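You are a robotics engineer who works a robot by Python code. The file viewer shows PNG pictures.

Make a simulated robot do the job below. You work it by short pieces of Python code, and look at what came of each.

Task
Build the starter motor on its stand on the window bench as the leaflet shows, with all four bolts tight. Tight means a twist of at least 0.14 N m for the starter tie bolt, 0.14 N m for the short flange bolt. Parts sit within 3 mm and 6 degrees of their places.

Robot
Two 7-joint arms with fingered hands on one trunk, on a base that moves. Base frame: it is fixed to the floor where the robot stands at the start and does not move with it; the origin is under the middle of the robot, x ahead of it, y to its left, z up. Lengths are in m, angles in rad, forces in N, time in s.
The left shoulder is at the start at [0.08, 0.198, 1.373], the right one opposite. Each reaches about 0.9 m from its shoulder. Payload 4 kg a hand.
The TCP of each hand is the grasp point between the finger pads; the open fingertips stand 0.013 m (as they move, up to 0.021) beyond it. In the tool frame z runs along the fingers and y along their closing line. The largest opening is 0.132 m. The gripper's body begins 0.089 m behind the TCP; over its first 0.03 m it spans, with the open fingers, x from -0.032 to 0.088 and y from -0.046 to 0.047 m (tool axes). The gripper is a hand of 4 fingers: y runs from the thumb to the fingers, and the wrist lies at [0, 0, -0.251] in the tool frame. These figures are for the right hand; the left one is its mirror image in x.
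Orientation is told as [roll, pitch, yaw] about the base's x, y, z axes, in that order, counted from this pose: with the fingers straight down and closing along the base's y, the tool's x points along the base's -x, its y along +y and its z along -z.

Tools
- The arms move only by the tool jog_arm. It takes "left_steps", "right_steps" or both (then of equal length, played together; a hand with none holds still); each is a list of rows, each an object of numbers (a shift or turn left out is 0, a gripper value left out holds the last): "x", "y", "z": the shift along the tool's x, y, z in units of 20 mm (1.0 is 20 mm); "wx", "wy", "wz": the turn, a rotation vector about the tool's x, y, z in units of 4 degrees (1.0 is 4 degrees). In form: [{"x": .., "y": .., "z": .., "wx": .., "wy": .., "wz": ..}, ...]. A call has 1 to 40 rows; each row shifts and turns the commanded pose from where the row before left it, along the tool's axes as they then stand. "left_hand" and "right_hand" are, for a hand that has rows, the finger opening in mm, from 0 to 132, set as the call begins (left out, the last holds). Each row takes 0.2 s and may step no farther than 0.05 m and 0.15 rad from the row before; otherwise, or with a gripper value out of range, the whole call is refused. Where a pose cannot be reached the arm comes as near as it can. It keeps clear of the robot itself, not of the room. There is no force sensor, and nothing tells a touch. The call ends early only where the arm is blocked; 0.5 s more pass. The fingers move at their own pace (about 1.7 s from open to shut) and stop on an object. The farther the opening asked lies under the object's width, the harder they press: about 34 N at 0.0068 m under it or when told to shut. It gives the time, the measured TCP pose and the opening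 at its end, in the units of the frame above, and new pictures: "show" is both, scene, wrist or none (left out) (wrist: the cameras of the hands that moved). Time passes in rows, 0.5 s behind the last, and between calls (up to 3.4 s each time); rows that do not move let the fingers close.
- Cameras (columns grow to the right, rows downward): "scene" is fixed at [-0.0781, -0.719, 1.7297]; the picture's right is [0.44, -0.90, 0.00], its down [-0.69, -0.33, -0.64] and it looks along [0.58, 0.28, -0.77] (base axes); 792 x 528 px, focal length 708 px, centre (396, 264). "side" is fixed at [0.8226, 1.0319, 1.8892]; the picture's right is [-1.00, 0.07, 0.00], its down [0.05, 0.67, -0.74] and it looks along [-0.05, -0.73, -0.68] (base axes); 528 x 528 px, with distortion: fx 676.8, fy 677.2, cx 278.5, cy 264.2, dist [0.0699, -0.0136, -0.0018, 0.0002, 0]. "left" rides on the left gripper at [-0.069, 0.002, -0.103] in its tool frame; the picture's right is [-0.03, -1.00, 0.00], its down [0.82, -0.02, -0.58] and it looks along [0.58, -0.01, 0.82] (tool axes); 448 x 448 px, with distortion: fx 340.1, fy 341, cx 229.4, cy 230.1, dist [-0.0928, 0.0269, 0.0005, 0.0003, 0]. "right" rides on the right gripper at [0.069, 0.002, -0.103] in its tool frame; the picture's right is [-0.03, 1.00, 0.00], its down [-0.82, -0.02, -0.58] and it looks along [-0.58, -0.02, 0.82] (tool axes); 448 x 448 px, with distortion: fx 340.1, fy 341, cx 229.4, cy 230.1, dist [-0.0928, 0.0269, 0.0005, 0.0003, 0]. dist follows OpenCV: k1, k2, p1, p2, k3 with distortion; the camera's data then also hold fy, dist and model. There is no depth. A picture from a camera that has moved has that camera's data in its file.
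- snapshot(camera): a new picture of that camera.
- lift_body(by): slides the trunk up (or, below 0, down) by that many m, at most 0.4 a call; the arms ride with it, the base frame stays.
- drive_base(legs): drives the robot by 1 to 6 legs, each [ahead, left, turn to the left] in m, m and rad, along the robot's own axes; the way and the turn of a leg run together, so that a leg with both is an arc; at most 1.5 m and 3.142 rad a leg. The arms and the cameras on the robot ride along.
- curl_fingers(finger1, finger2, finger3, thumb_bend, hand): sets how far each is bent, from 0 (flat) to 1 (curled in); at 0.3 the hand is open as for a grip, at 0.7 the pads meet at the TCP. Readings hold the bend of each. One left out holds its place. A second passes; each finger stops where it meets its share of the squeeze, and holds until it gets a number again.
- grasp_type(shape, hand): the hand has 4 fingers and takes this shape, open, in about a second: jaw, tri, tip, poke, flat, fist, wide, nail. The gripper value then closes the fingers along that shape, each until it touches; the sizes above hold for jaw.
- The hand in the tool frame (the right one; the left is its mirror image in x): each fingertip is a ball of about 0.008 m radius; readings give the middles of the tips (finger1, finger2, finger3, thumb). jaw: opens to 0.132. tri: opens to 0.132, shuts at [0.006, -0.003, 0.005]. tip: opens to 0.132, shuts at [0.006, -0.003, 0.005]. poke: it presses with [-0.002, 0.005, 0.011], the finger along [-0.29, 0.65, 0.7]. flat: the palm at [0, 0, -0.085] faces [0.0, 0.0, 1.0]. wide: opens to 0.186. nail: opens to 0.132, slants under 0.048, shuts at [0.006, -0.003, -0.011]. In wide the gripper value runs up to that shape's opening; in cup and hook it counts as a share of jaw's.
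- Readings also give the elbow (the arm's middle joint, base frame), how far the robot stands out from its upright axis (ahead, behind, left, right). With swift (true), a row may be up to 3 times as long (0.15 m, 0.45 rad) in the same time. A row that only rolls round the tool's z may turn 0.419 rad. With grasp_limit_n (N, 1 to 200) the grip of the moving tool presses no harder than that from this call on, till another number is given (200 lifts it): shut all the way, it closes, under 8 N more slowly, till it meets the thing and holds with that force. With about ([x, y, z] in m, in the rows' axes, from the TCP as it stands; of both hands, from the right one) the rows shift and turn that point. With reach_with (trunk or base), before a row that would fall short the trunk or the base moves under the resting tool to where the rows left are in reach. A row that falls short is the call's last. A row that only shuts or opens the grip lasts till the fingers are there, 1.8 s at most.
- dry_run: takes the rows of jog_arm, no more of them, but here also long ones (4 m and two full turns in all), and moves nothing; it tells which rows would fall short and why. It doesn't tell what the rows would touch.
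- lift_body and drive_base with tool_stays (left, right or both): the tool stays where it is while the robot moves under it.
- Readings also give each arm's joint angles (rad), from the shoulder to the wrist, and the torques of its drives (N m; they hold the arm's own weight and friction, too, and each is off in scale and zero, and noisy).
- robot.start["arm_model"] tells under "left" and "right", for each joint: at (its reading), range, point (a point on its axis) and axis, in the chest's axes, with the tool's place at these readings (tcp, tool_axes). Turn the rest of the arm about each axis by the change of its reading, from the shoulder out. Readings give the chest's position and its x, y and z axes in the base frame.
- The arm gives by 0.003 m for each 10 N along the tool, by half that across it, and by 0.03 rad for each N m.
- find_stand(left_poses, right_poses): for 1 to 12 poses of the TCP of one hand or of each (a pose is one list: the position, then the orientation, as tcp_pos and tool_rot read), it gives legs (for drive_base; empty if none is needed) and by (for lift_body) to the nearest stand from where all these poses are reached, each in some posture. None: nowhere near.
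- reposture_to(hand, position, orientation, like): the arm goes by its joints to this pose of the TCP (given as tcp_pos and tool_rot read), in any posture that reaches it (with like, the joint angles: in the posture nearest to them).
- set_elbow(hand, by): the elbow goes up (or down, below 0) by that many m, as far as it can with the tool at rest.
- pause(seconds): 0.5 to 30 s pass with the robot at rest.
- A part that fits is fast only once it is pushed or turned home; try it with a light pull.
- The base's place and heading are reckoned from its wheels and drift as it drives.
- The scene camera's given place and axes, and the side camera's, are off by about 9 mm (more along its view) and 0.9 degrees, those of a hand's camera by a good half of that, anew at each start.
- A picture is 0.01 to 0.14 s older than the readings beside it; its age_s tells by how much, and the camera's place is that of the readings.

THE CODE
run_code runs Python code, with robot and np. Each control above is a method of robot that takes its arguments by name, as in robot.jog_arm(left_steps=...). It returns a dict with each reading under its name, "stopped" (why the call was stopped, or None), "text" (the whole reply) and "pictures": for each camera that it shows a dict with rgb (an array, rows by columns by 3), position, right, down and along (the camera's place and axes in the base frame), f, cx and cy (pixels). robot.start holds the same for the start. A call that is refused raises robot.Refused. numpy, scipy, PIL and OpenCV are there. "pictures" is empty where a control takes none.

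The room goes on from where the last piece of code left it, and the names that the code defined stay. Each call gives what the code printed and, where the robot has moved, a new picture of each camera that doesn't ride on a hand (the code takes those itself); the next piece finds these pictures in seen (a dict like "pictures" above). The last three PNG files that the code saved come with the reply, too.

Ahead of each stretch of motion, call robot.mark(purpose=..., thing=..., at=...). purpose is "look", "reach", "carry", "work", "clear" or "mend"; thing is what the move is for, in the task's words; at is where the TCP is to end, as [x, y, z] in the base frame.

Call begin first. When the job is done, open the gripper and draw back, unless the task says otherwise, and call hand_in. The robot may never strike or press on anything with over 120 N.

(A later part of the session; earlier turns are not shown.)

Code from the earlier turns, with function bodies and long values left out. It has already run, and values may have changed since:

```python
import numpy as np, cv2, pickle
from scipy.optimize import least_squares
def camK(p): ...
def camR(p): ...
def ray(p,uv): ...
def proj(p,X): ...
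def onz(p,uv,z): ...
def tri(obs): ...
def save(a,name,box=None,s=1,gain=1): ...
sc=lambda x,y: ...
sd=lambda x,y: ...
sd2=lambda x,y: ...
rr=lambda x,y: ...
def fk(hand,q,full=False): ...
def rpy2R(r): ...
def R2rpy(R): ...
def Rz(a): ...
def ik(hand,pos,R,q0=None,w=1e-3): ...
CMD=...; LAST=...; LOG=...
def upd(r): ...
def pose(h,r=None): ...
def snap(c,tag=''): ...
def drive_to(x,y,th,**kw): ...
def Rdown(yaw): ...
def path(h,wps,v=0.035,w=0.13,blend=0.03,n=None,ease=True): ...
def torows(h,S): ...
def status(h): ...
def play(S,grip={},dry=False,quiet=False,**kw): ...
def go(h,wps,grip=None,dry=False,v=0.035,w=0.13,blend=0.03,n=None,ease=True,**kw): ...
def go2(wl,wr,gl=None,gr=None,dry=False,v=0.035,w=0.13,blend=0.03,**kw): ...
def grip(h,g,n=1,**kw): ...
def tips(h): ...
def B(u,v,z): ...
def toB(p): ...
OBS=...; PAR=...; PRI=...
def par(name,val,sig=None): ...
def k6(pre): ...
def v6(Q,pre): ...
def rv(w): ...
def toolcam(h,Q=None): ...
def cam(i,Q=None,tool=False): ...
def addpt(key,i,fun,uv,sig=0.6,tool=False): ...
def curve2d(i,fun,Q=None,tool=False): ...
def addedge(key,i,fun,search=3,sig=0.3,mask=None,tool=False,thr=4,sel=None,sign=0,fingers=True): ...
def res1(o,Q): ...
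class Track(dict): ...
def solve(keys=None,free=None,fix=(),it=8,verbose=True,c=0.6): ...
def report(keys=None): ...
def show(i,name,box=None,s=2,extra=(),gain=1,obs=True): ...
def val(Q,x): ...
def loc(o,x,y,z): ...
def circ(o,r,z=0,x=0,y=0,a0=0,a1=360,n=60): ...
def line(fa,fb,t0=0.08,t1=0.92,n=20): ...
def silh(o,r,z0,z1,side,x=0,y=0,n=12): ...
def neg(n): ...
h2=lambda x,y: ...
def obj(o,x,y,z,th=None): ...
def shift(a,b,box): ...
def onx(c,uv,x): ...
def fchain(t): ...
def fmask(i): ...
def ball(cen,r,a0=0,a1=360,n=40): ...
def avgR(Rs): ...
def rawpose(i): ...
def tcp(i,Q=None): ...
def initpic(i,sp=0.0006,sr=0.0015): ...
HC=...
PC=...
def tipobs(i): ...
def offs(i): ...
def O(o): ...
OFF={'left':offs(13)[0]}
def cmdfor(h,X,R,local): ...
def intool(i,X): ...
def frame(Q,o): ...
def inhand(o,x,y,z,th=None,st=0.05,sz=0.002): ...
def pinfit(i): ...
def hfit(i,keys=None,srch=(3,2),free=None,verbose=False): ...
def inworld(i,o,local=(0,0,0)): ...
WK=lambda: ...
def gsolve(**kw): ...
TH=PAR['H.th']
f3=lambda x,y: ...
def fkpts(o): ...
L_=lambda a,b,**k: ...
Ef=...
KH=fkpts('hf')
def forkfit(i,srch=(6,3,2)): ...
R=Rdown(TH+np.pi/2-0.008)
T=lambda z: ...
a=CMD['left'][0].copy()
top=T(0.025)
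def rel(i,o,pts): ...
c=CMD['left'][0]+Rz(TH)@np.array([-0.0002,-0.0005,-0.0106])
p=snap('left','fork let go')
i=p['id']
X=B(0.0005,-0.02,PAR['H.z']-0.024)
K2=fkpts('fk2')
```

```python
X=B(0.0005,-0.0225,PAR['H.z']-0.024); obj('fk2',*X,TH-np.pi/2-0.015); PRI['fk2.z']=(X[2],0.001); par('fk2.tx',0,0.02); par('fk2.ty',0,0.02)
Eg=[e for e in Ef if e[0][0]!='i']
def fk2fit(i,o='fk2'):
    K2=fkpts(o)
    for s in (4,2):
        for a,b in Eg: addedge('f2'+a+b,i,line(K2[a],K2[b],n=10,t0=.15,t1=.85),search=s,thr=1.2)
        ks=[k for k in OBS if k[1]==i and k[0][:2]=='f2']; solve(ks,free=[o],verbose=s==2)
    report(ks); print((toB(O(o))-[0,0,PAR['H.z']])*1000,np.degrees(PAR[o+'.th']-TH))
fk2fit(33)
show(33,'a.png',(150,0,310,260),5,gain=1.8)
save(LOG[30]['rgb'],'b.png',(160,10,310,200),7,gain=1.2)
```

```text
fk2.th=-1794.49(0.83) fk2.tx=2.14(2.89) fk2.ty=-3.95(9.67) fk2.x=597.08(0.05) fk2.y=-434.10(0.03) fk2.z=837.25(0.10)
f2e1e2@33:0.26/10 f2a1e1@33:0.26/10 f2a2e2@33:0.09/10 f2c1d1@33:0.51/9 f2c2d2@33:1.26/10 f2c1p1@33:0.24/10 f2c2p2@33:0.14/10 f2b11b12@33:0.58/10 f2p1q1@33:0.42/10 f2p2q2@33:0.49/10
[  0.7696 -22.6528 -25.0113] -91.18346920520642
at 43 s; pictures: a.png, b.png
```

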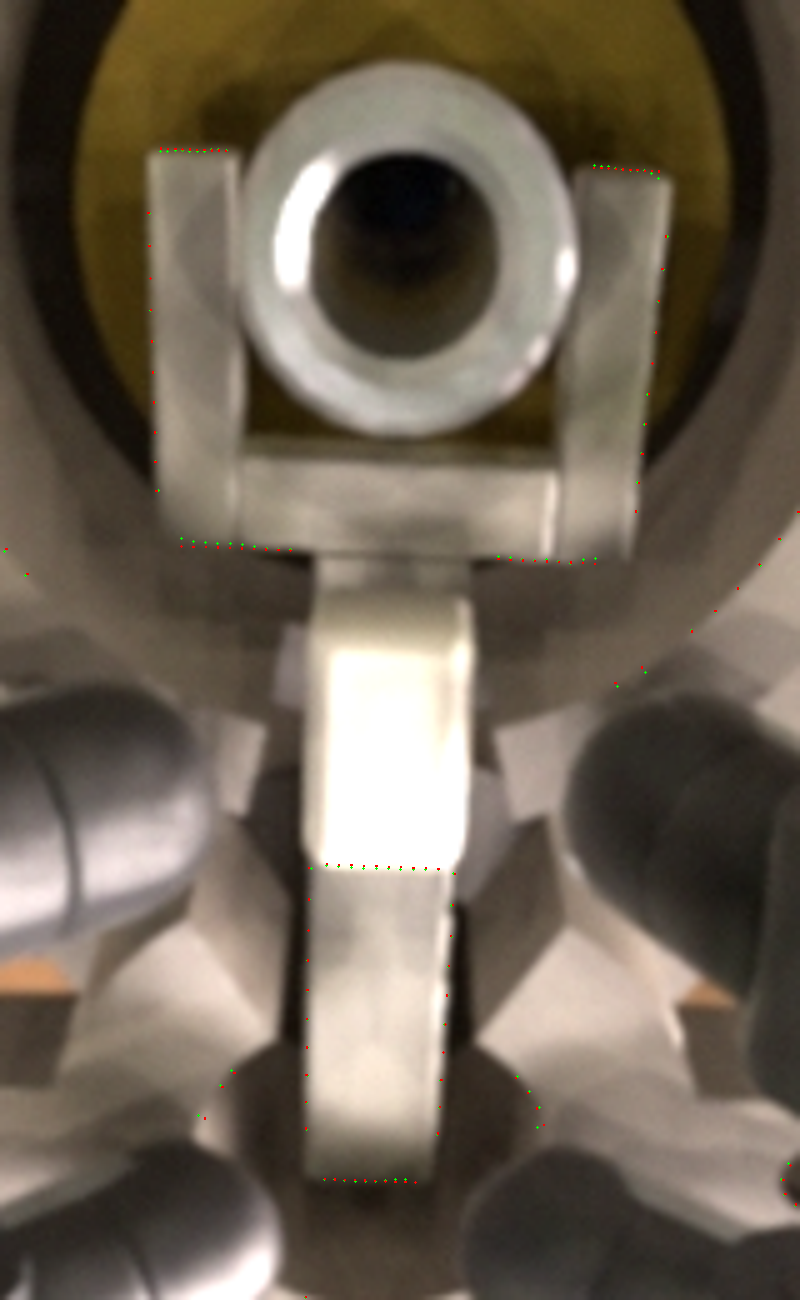

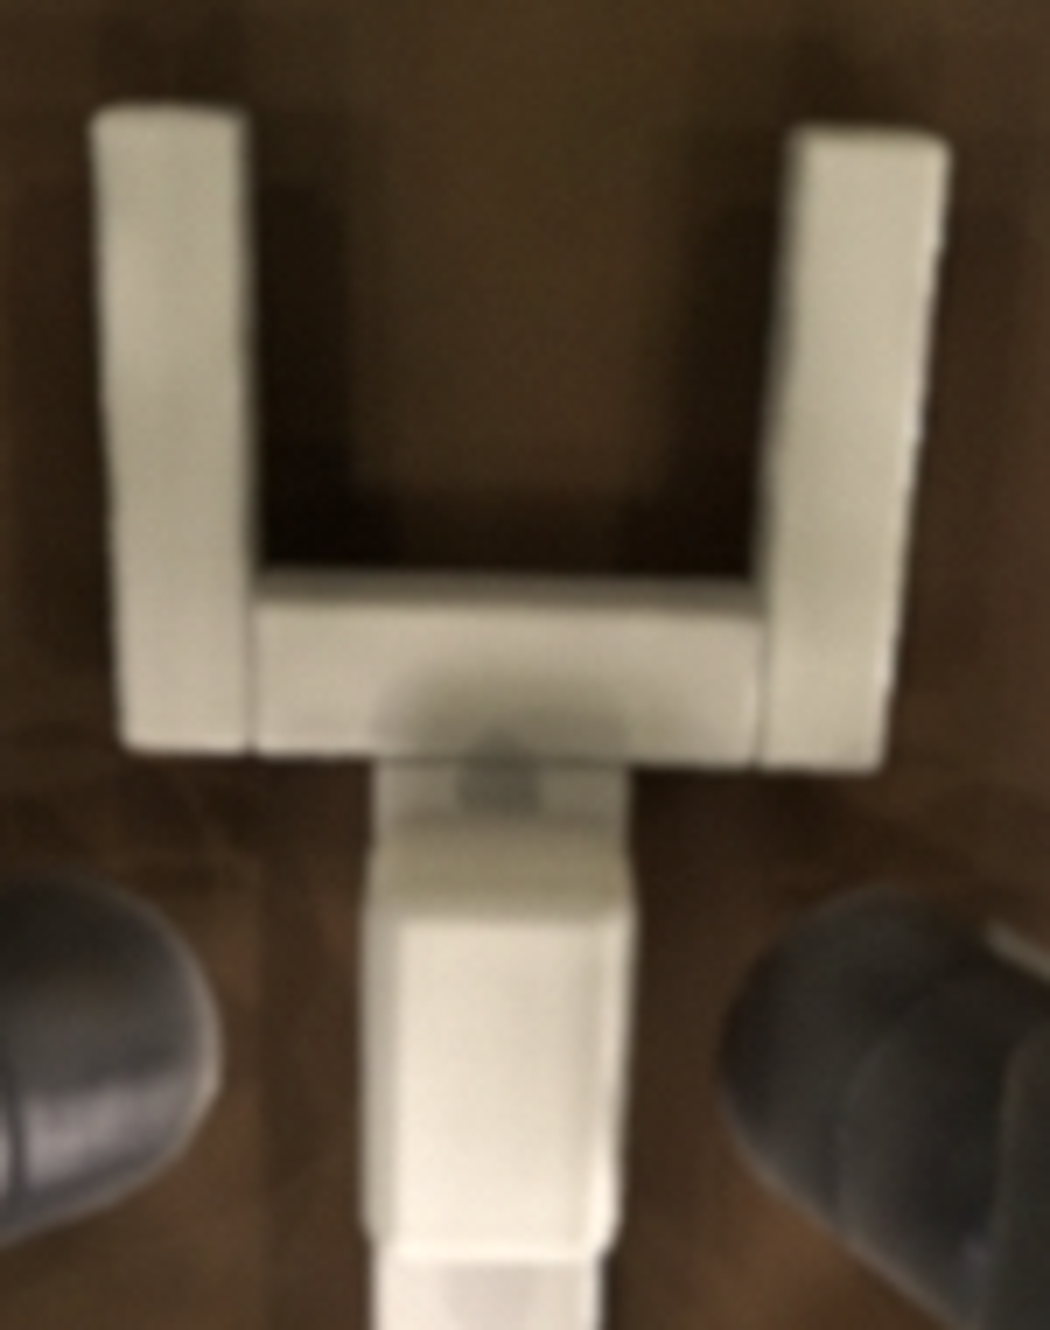

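```python
R=Rdown(TH); OFF['left']=np.array([-0.0015,0.0005,0.0011])
TB=[-0.018,-0.074,0.005]
hov=cmdfor('left',B(0.0002,-0.052,PAR['H.z']+0.012),R,TB)
robot.mark(purpose='mend',thing='fork lever (step 3)',at=list(hov))
c=CMD['left'][0]
go('left',[(c+[0,0,0.015],None),(hov+[0,0,0.012],R),(hov,R)],grip=132,v=0.025,w=0.14,blend=0.01); tips('left')
p=snap('left','fork nudge hover'); i=p['id']; initpic(i)
hfit(i,['r1a','r1b','r1c','r2','r3','r4','hF','hN','eF','eN','sF','sN'],srch=(6,3,2))
tp,tR=tcp(i)
print([np.round((toB(tp+tR@np.array(t))-[0,0,PAR['H.z']])*1000,1) for t in LAST['left_fingertips']])
fk2fit(i)
show(i,'a.png',None,3,gain=1.2)
```

```text
left pos [ 0.5874 -0.3883  0.8781] rpy [ 0.     0.007 -0.202] | meas-cmd mm [-2.  -1.2 -0.1] mrad [1.4 6.9 1. ] w 0.1317 t 46.7
tips [[-18.0, 73.6, 4.4], [18.2, 72.8, 4.7], [18.8, -74.4, 6.4], [-18.7, -74.3, 5.4]] [0.3, 0.3, 0.3, 0.3] tip
r1a@34:0.13/39 r1b@34:1.00/8 r1c@34:0.15/12 r2@34:0.43/70 hF@34:1.72/3 hN@34:0.63/12 eN@34:1.01/9
pic corr [ 0.208  -0.791   0.2838  0.5048  0.0354  1.4539] off [-1.3688 -0.1895  0.5309] [1.8907 6.1796 3.3659]
[array([ 0.2, 95. , 12. ]), array([-36. ,  94.1,  11.9]), array([-36.1, -53.1,  10.1]), array([  1.4, -52.9,  10.9])]
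fk2.th=-1798.36(1.43) fk2.tx=8.93(4.82) fk2.ty=-9.20(5.10) fk2.x=596.54(0.08) fk2.y=-434.38(0.06) fk2.z=836.64(0.15)
f2a1e1@34:0.48/6 f2a2e2@34:0.89/3 f2c1d1@34:1.25/10 f2c2d2@34:0.29/10 f2c1p1@34:0.24/9 f2c2p2@34:0.13/10 f2b11b12@34:0.73/10 f2p1q1@34:0.13/10 f2p2q2@34:1.52/9
[  0.2917 -23.0398 -25.6244] -91.40548261510239
at 47 s; pictures: scene, side, a.png
```

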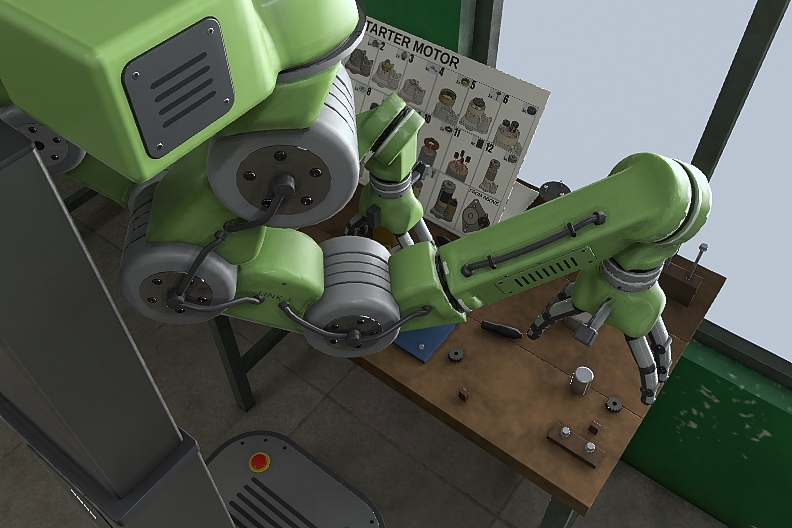

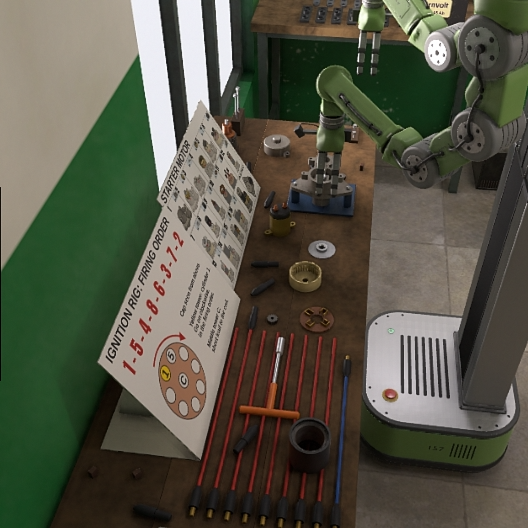

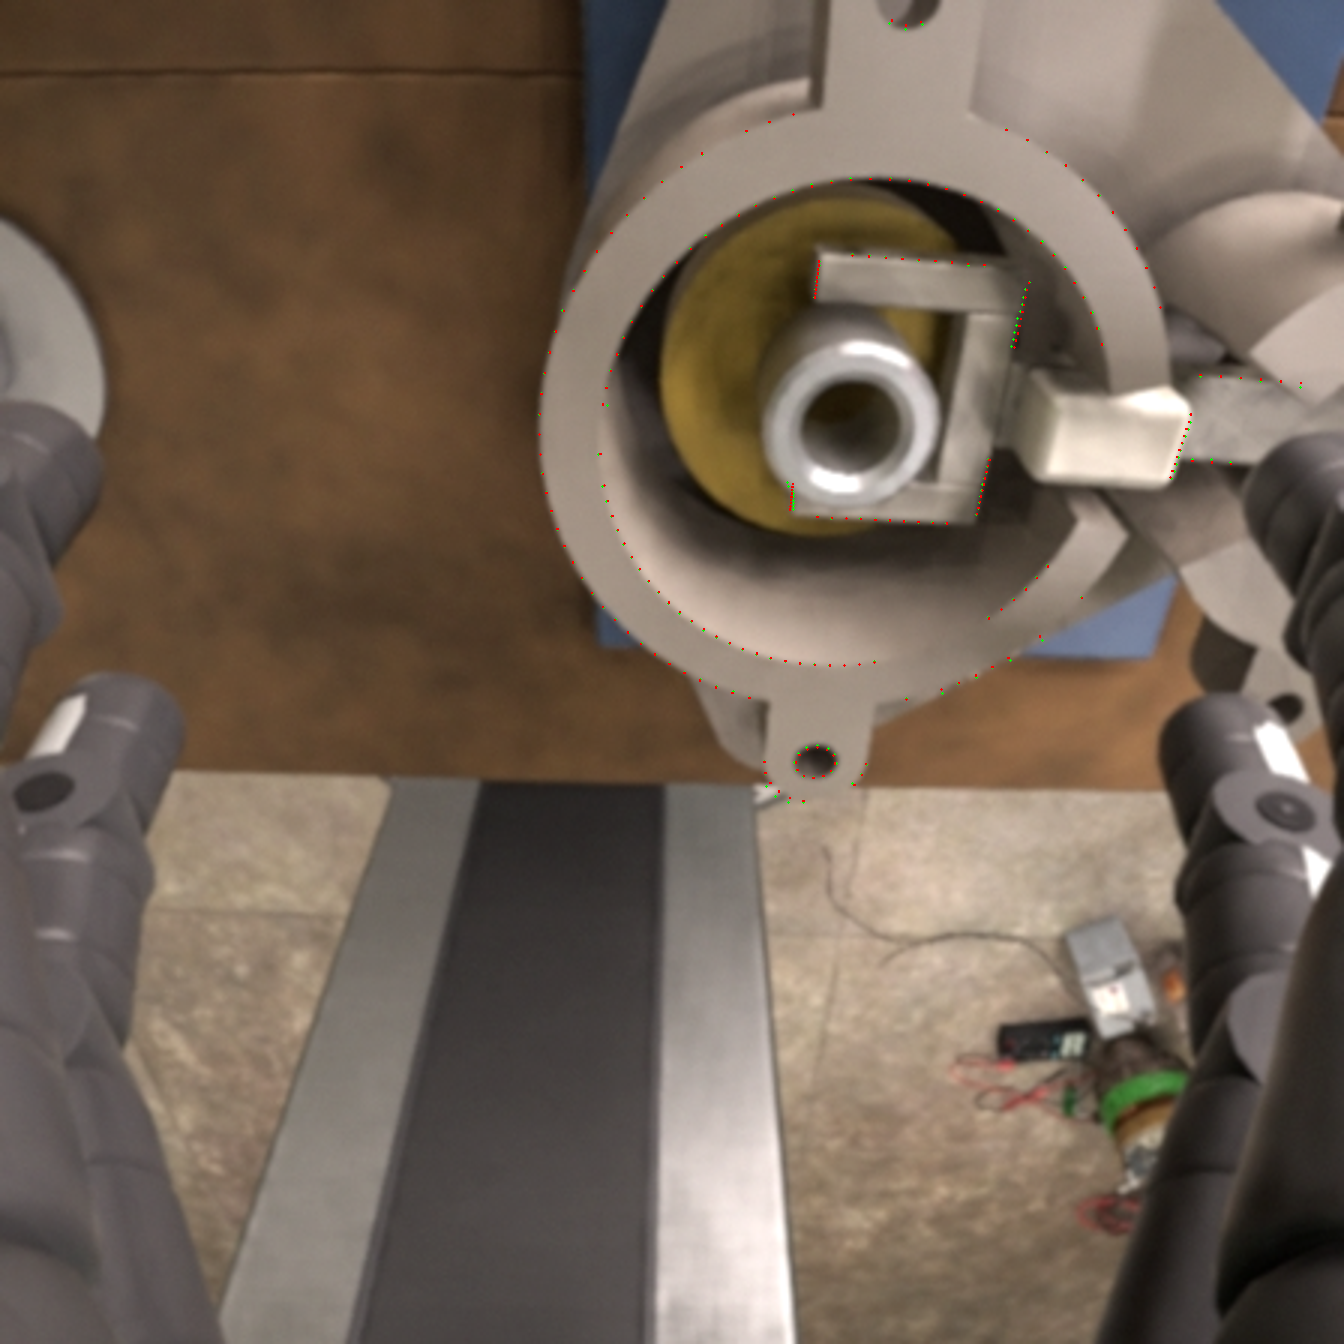

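```python
c=CMD['left'][0]; Bd=lambda u,v,z: Rz(TH)@np.array([u,v,z])/1000
go('left',[(c+Bd(-0.7,0.3,-15.3),None),(c+Bd(-0.7,4.7,-15.3),None)],v=0.004,blend=0.001); tips('left')
p=snap('left','fork nudged'); i=p['id']; initpic(i)
hfit(i,['r1a','r1b','r1c','r2','hN','eN'],srch=(6,3,2))
X=B(0.0005,-0.0195,PAR['H.z']-0.025); PAR['fk2.x'],PAR['fk2.y']=X[:2]
fk2fit(i)
tp,tR=tcp(i)
print([np.round((toB(tp+tR@np.array(t))-[0,0,PAR['H.z']])*1000,1) for t in LAST['left_fingertips']])
show(i,'a.png',(170,0,448,290),4.5,gain=1.2)
```

```text
left pos [ 0.588  -0.3822  0.8644] rpy [ 0.     0.003 -0.202] | meas-cmd mm [-1.7  0.2  1.5] mrad [0.6 2.9 1. ] w 0.1317 t 48.3
tips [[-18.0, 73.6, 4.4], [18.2, 72.8, 4.7], [18.8, -74.4, 6.4], [-18.7, -74.3, 5.4]] [0.3, 0.3, 0.3, 0.3] tip
r1a@35:0.16/37 r1b@35:0.32/9 r1c@35:0.24/12 r2@35:0.63/73 hN@35:0.70/12 eN@35:0.19/7
pic corr [ 0.1419 -0.6843 -0.0581 -0.5628  1.9937  1.2765] off [-1.8999  0.4573  1.1212] [0.3378 6.286  2.9038]
fk2.th=-1806.38(1.71) fk2.tx=31.60(5.87) fk2.ty=-7.44(6.06) fk2.x=596.89(0.14) fk2.y=-430.65(0.08) fk2.z=836.50(0.19)
f2a1e1@35:4.03/3 f2c1d1@35:0.20/10 f2c2d2@35:0.10/10 f2c1p1@35:0.43/10 f2c2p2@35:0.55/10 f2p1q1@35:0.21/10 f2p2q2@35:0.12/10
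[ -0.1207 -19.3116 -25.7604] -91.86505407192307
[array([ -1.1, 100.2,  -2.9]), array([-37.3,  99.3,  -2.9]), array([-37.5, -47.9,  -4.5]), array([ -0. , -47.7,  -3.7])]
at 48 s; pictures: scene, side, a.png
```

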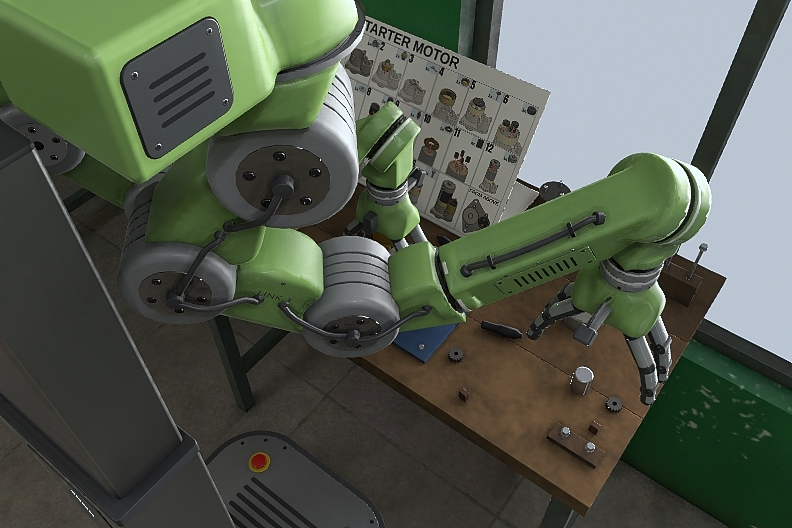

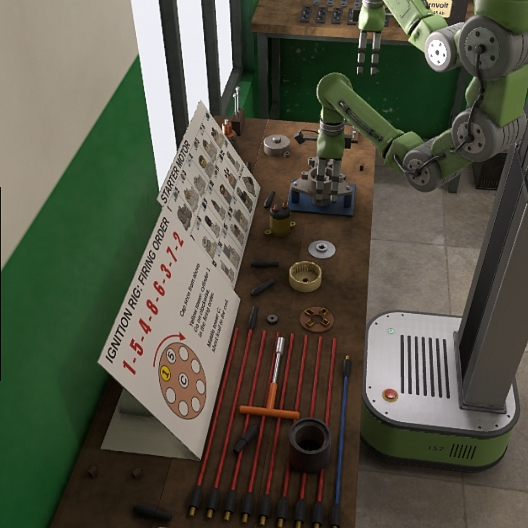

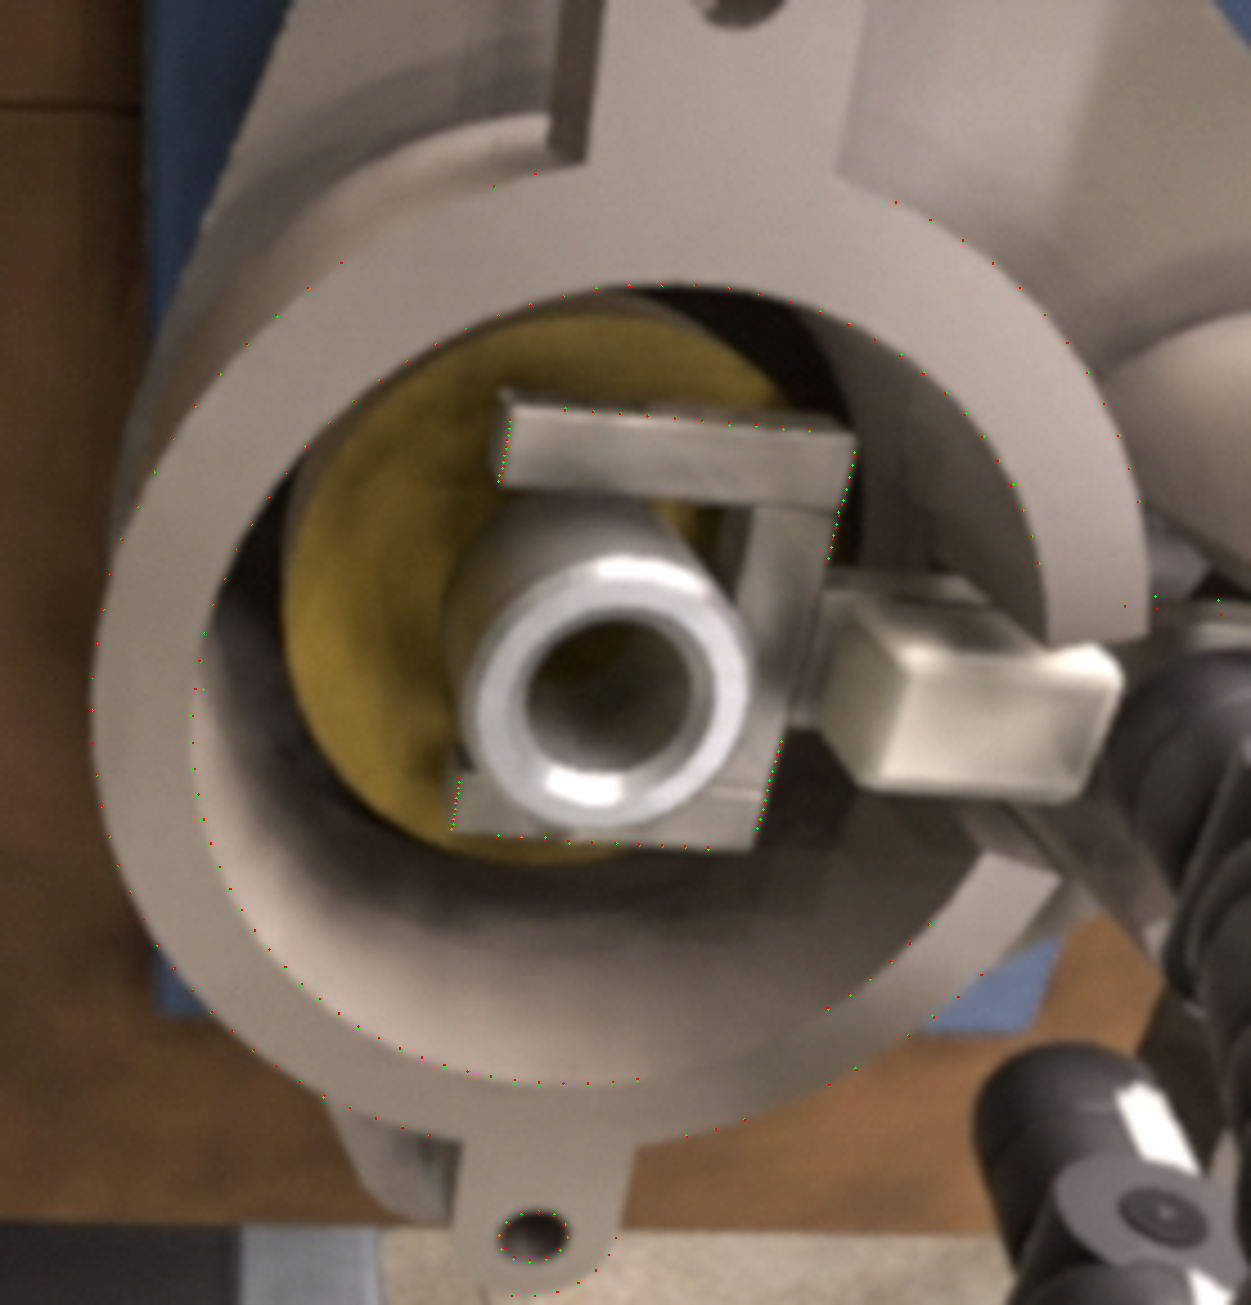

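```python
c=CMD['left'][0]
robot.mark(purpose='reach',thing='ring gear (step 4)',at=list(B(0.016,0.3,0.785)))
go('left',[(c+Bd(0,-1.5,3),None),(c+Bd(0,-1.5,22),None)],v=0.008,blend=0.002,quiet=True)
p=snap('left','fork check'); j=p['id']
go('left',[(c+Bd(0,10,40),None),(B(0.01,0.2,0.90),None),(B(0.012,0.297,0.855),None)],grip=104,v=0.035)
p=snap('left','ring view'); i=p['id']; initpic(i)
hfit(j,['r1a','r1b','r1c','r2','hN','eN'],srch=(6,3,2)); fk2fit(j)
save(p['rgb'],'a.png',None,3)
```

```text
left pos [ 0.6719 -0.1206  0.8552] rpy [-0.001 -0.001 -0.203] | meas-cmd mm [-0.6  2.7  0.2] mrad [-1.2 -0.8  0. ] w 0.1016 t 52.2
r1a@36:0.16/38 r1b@36:0.19/6 r1c@36:0.22/11 r2@36:0.46/71 hN@36:0.67/12 eN@36:0.19/12
pic corr [-0.3997 -1.441   0.4098 -0.2974  1.7621  0.3609] off [-1.9202 -0.5524  0.7735] [0.7025 5.5868 2.7717]
fk2.th=-1809.65(1.46) fk2.tx=4.30(5.29) fk2.ty=-5.39(4.85) fk2.x=597.01(0.07) fk2.y=-430.66(0.06) fk2.z=836.89(0.14)
f2a1e1@36:0.57/8 f2a2e2@36:0.44/6 f2c1d1@36:0.30/10 f2c2d2@36:0.29/10 f2c1p1@36:0.13/10 f2c2p2@36:0.24/10 f2b11b12@36:0.49/10 f2p1q1@36:0.48/10 f2p2q2@36:0.72/10
[ -0.0011 -19.3031 -25.379 ] -92.05220842602768
at 52 s; pictures: scene, side, a.png
```

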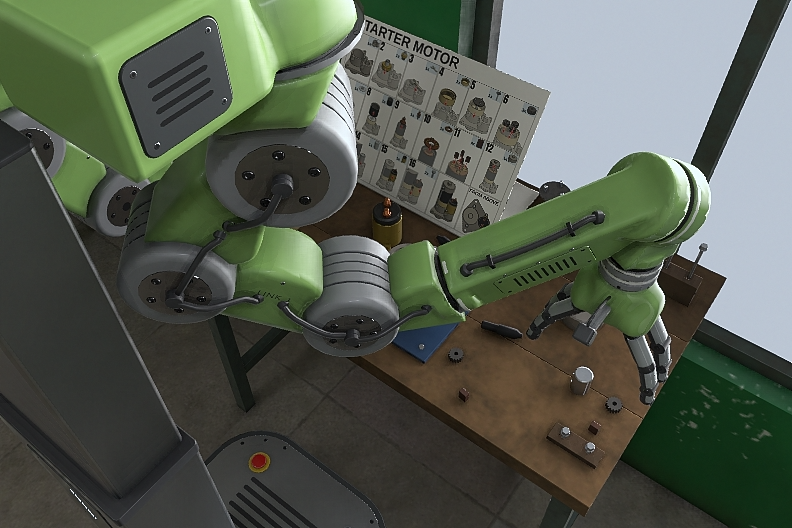

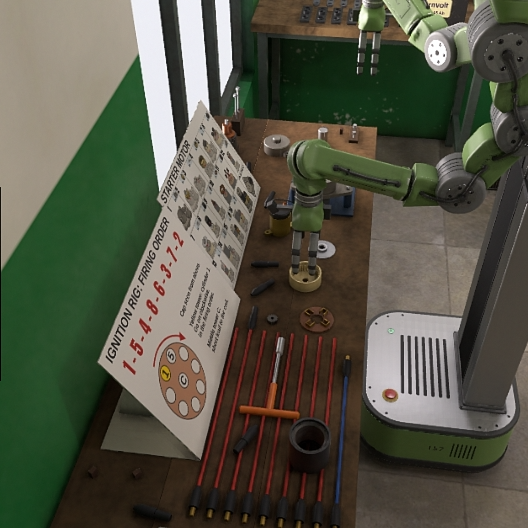

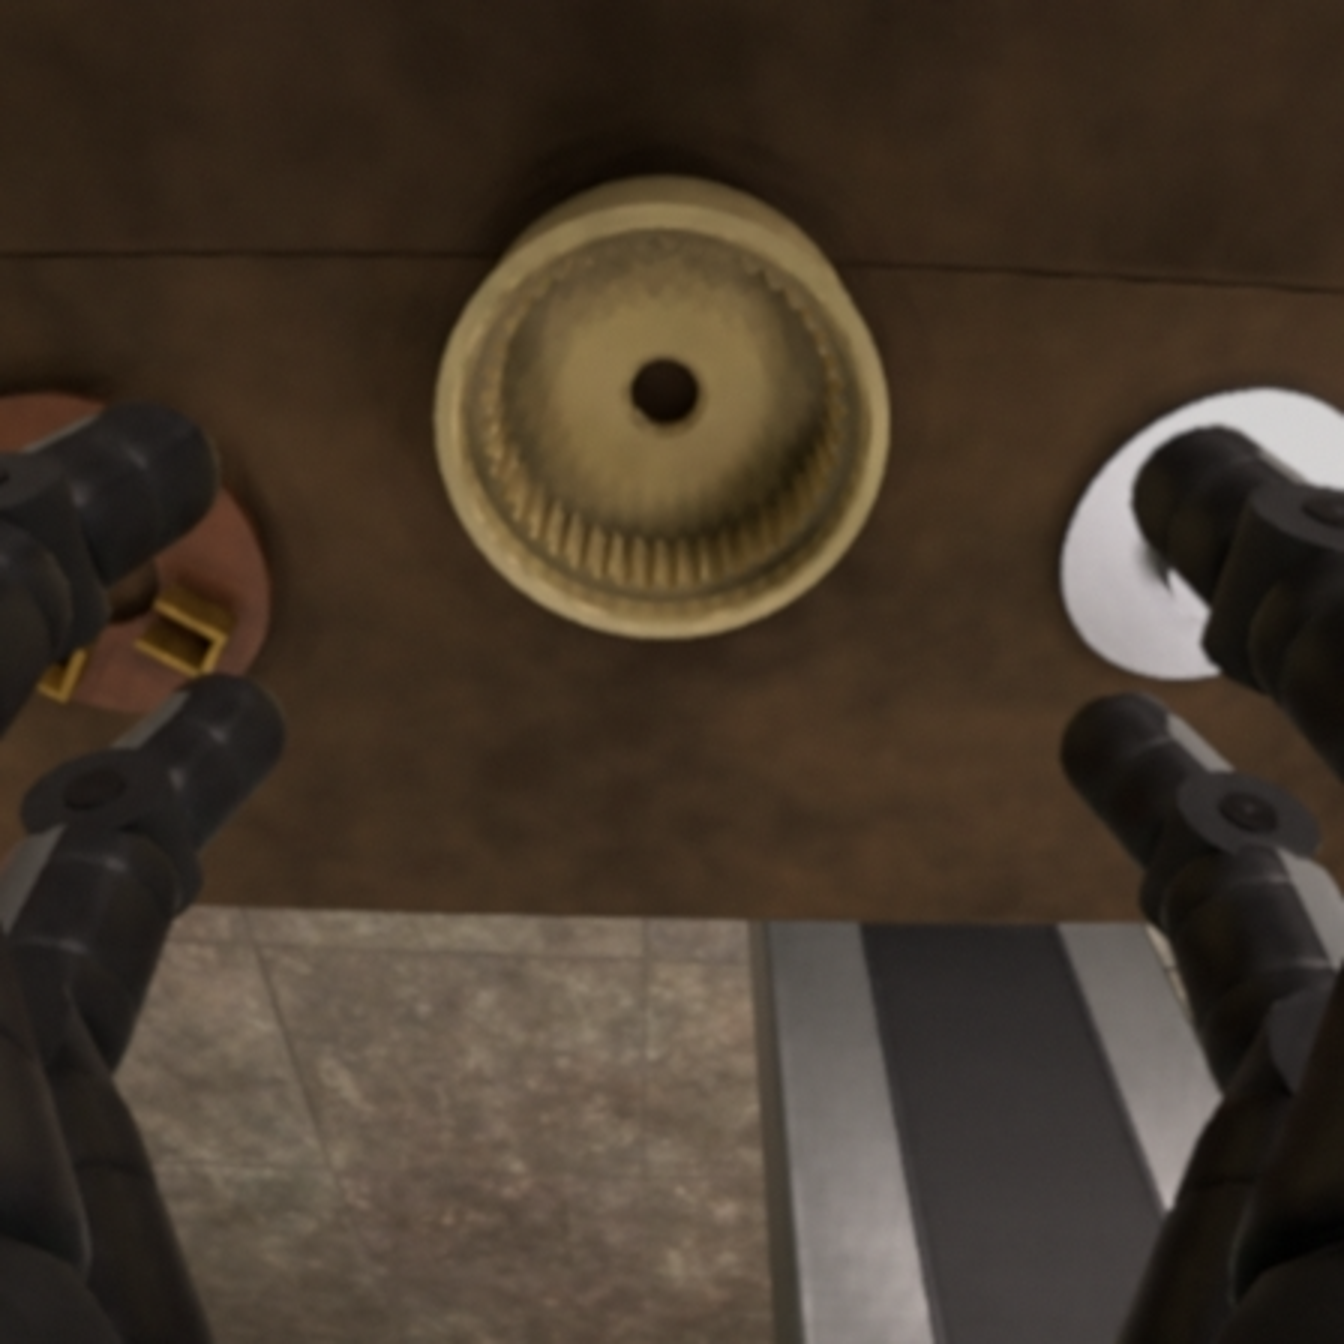

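```python
def circ3(i,uvs,r=None,z=None):
    c=cam(i)
    def f(x):
        X=onz(c,np.array(uvs,float),x[2] if z is None else z); return np.linalg.norm(X[:,:2]-x[:2],axis=1)-(r if z is None else x[2])
    X=onz(c,np.mean(uvs,0),z or 0.8); s=least_squares(f,[X[0],X[1],0.8 if z is None else 0.02]); return s.x
x=circ3(37,[f3(435,425),f3(662,639),f3(890,430),f3(662,202)],r=0.038); print(x)
obj('rg',*x); par('G.R',0.038,0.0001); par('G.ri',0.0345); par('G.zb',-0.027); par('G.zf',-0.025); par('G.rh',0.007)
def ringC(o): return {'gR':circ(o,'G.R',n=80),'gri':circ(o,'G.ri',n=70),'gh':circ(o,'G.rh','G.zf',n=24),'gb':circ(o,'G.R','G.zb',a0=-45,a1=45,n=20)}
RC=ringC('rg')
for s in (4,3,2):
    for k,f in RC.items(): addedge(k,37,f,search=s+(3 if k in('gh','gb') and s==4 else 0),thr=2)
    addedge('cvR',37,PC['cvR'],search=s)
    solve([k for k in OBS if k[1]==37],free=['rg','G','p37'],verbose=s==2)
report([k for k in OBS if k[1]==37]); show(37,'a.png',(120,40,320,230),6,gain=1.3); show(10,'b.png',(0,120,80,230),8,extra=list(RC.values())+[circ('rg','G.R','G.zb')],obs=False)
```

```text
[ 0.6725 -0.1183  0.7931]
G.R=38.00(0.10) G.rh=6.39(0.06) G.ri=34.31(0.11) G.zb=-28.93(0.75) G.zf=-27.60(0.29) rg.x=671.86(0.30) rg.y=-118.90(0.18) rg.z=792.84(0.61)
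gR@37:0.13/78 gri@37:0.72/69 gh@37:0.13/24 gb@37:0.16/20 cvR@37:0.07/36
at 52 s; pictures: a.png, b.png
```

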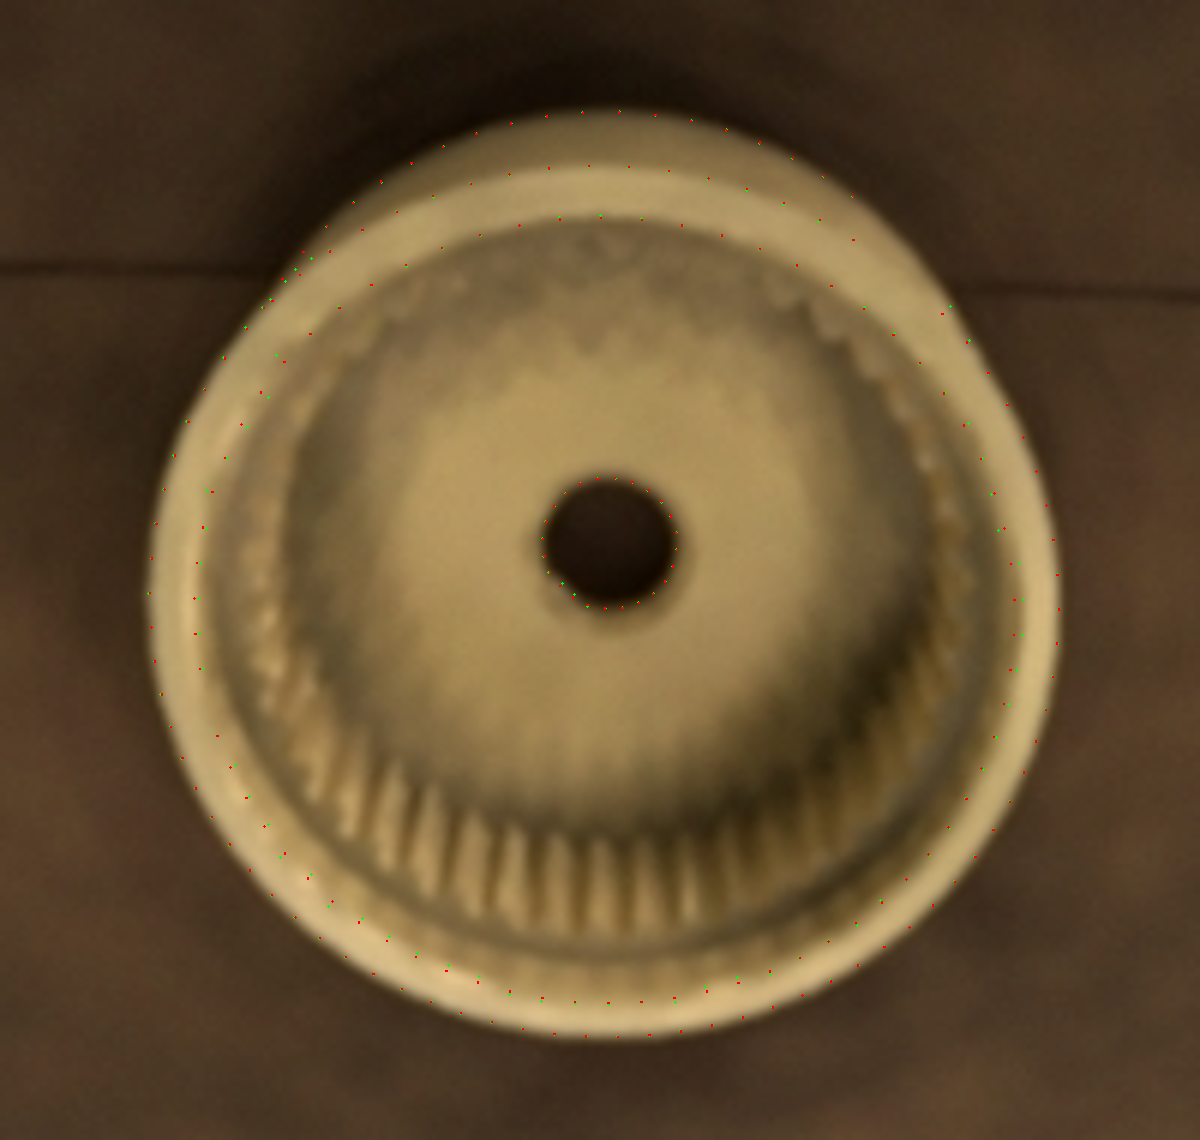

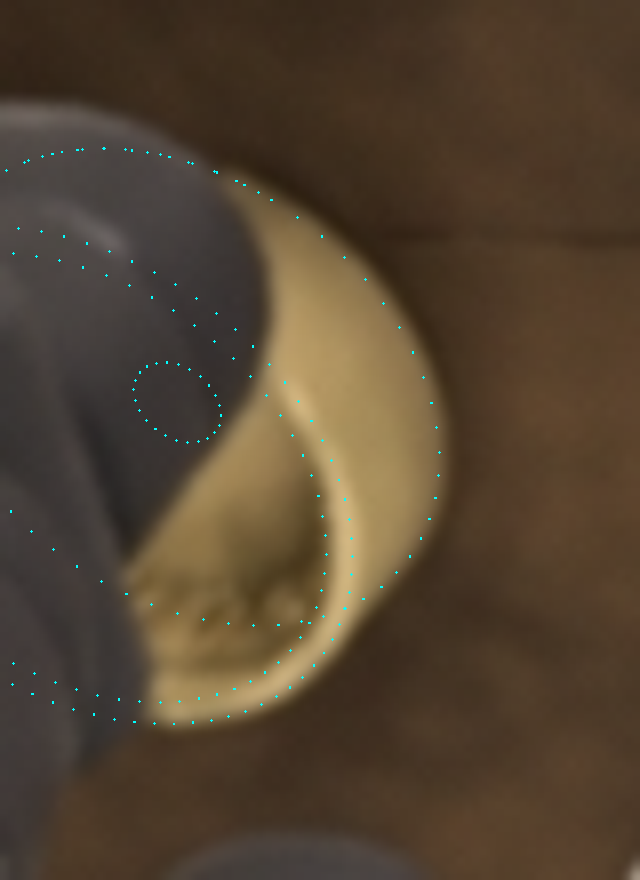

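```python
OFF['left']=offs(37)[0]; print(OFF)
R=CMD['left'][1]; tgt=cmdfor('left',O('rg')+[0,0,-0.011],R,[0,0,0.005])
go('left',[(tgt+[0,0,0.03],None),(tgt,None)],grip=90,v=0.02)
p=snap('left','ring pre'); j=p['id']; initpic(j)
for s in (5,2):
    for k,f in RC.items(): addedge(k,j,f,search=s,thr=2)
    addedge('cvR',j,PC['cvR'],search=s)
    solve([k for k in OBS if k[1] in (37,j)],free=['rg','G','p37','p%d'%j],verbose=s==2)
print('ring in tool',intool(j,O('rg'))*1000)
grip('left',0,n=6,grasp_limit_n=20)
robot.mark(purpose='carry',thing='ring gear (step 4)',at=list(B(0,0,0.886)))
go('left',[(tgt+[0,0,0.025],None)],v=0.01); tips('left')
p=snap('left','ring lifted'); i=p['id']
inhand('hg',0,0,-0.006); RH=ringC('hg')
def fitin(i,o,C,srch=(6,3,2),thr=2,**kw):
    for s in srch:
        for k,f in C.items(): addedge(o+k,i,f,search=s,thr=thr,tool=True,**kw)
        ks=[(o+k,i) for k in C]; solve(ks,free=[o],verbose=s==srch[-1])
    report(ks)
fitin(i,'hg',RH); show(i,'a.png',None,3,gain=1.2)
```

```text
{'left': array([-0.0014,  0.002 ,  0.0004])}
left pos [ 0.6711 -0.1206  0.787 ] rpy [ 0.001 -0.001 -0.203] | meas-cmd mm [-2.1  0.3  0.6] mrad [ 0.8 -1.2  0. ] w 0.0891 t 53.6
G.R=37.99(0.10) G.rh=6.47(0.04) G.ri=34.27(0.10) G.zb=-29.12(0.32) G.zf=-26.91(0.15) rg.x=671.80(0.26) rg.y=-118.88(0.16) rg.z=792.75(0.50)
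ring in tool [ 0.8293  1.6472 -6.2613]
left pos [ 0.6709 -0.1206  0.7872] rpy [ 0.001 -0.001 -0.203] | meas-cmd mm [-2.3  0.3  0.8] mrad [ 0.8 -1.2  0. ] w 0.0597 t 56.4
tips [[-18.2, 38.0, 5.0], [18.2, 38.0, 4.7], [17.4, -38.0, 5.2], [-19.3, -38.7, 4.4]] [0.52, 0.52, 0.52, 0.52]
left pos [ 0.673  -0.1189  0.8123] rpy [-0.001 -0.003 -0.203] | meas-cmd mm [-0.2  2.   0.9] mrad [-1.6 -2.7  0. ] w 0.0596 t 57.5
tips [[-18.2, 38.0, 5.0], [18.2, 38.0, 4.7], [17.4, -38.0, 5.2], [-19.3, -38.7, 4.4]] [0.52, 0.52, 0.52, 0.52] tip
hg.tx=-8.71(2.69) hg.ty=-0.78(1.70) hg.x=0.18(0.04) hg.y=-0.26(0.06) hg.z=-6.64(0.08)
hggR@39:0.11/48 hggri@39:1.95/46 hggh@39:0.16/19 hggb@39:0.05/20
at 58 s; pictures: scene, side, a.png
```

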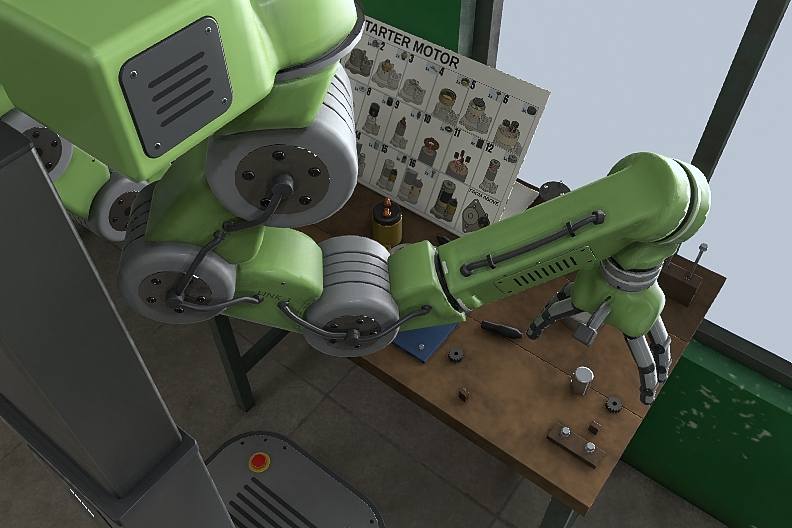

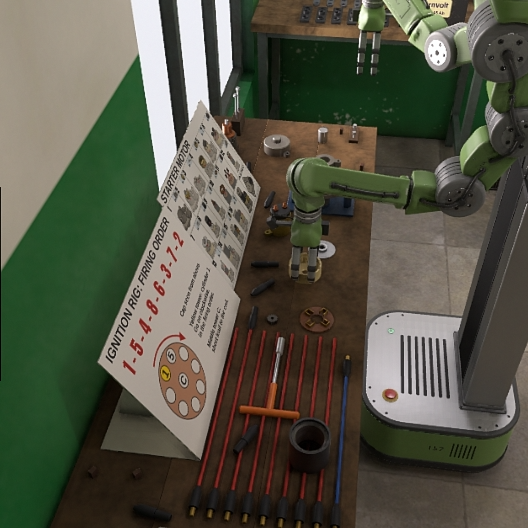

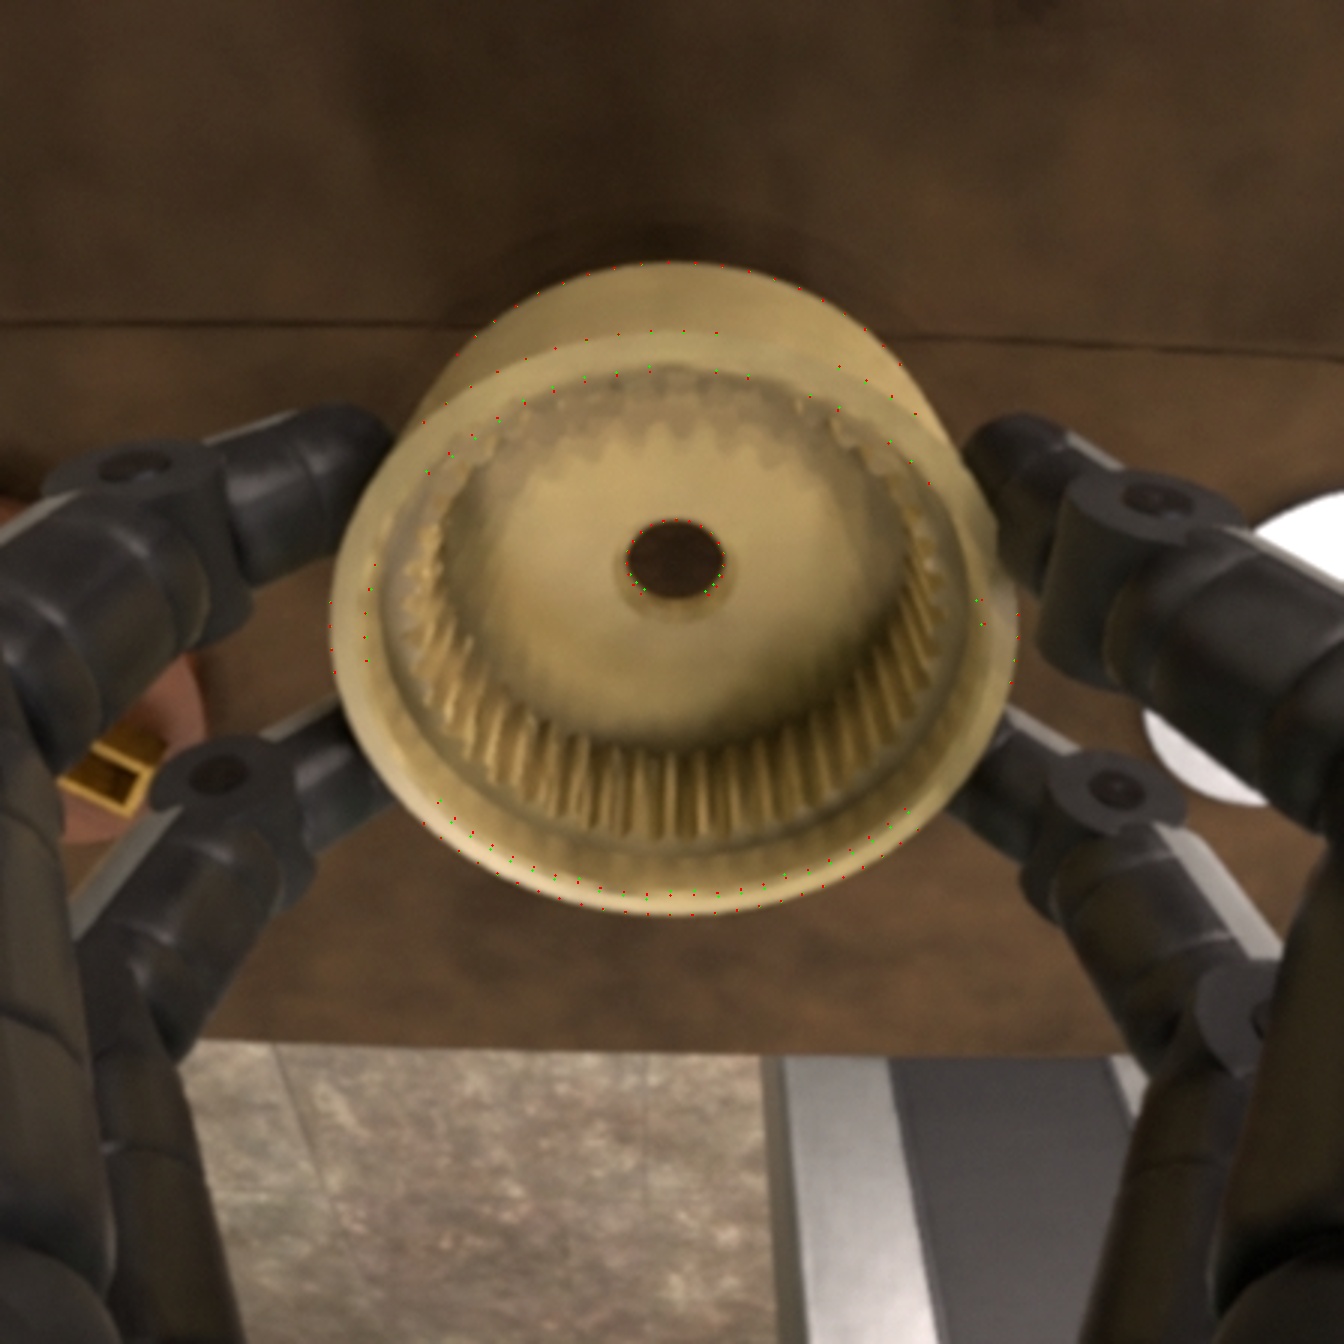

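```python
OFF['left']=np.array([-0.0017,0.0001,0.0009])
T=lambda z: cmdfor('left',O('H')+[0,0,z+0.033],R,O('hg'))
a=CMD['left'][0].copy(); top=T(0.025); a[2]=top[2]
go('left',[(a,None),(top,R),(T(0.006),R)],v=0.032,blend=0.04)
p=snap('left','ring hover'); i=p['id']; initpic(i)
RH.pop('gri',None); fitin(i,'hg',RH,(3,2))
for nm,sx,cy_,r0,a_ in (('F',1,0,0.040,'H.a'),('N',-1,0,0.040,'H.a'),('sF',1,'H.d',0.028,'H.b'),('sN',-1,'H.d',0.028,'H.b')):
    for sg in (1,-1):
        yy=(lambda cy_,sg: lambda Q: val(Q,cy_)+sg*Q['H.re'])(cy_,sg); xx=(lambda sx,a_: lambda Q: sx*Q[a_])(sx,a_)
        HC['l%s%d'%(nm,sg)]=line(loc('H',sx*r0,yy,0),loc('H',xx,yy,0),0,1,6)
show(i,'a.png',None,3,gain=1.2,extra=list(HC.values()))
```

```text
left pos [ 0.6021 -0.4112  0.8944] rpy [ 0.001 -0.001 -0.203] | meas-cmd mm [-0.7  0.4  0.7] mrad [ 0.8 -1.2  0. ] w 0.0594 t 61.6
hg.tx=-3.08(3.06) hg.ty=-5.73(1.61) hg.x=0.14(0.04) hg.y=-0.03(0.07) hg.z=-6.61(0.09)
hggR@40:0.19/49 hggh@40:0.29/20 hggb@40:0.25/20
at 62 s; pictures: scene, side, a.png
```

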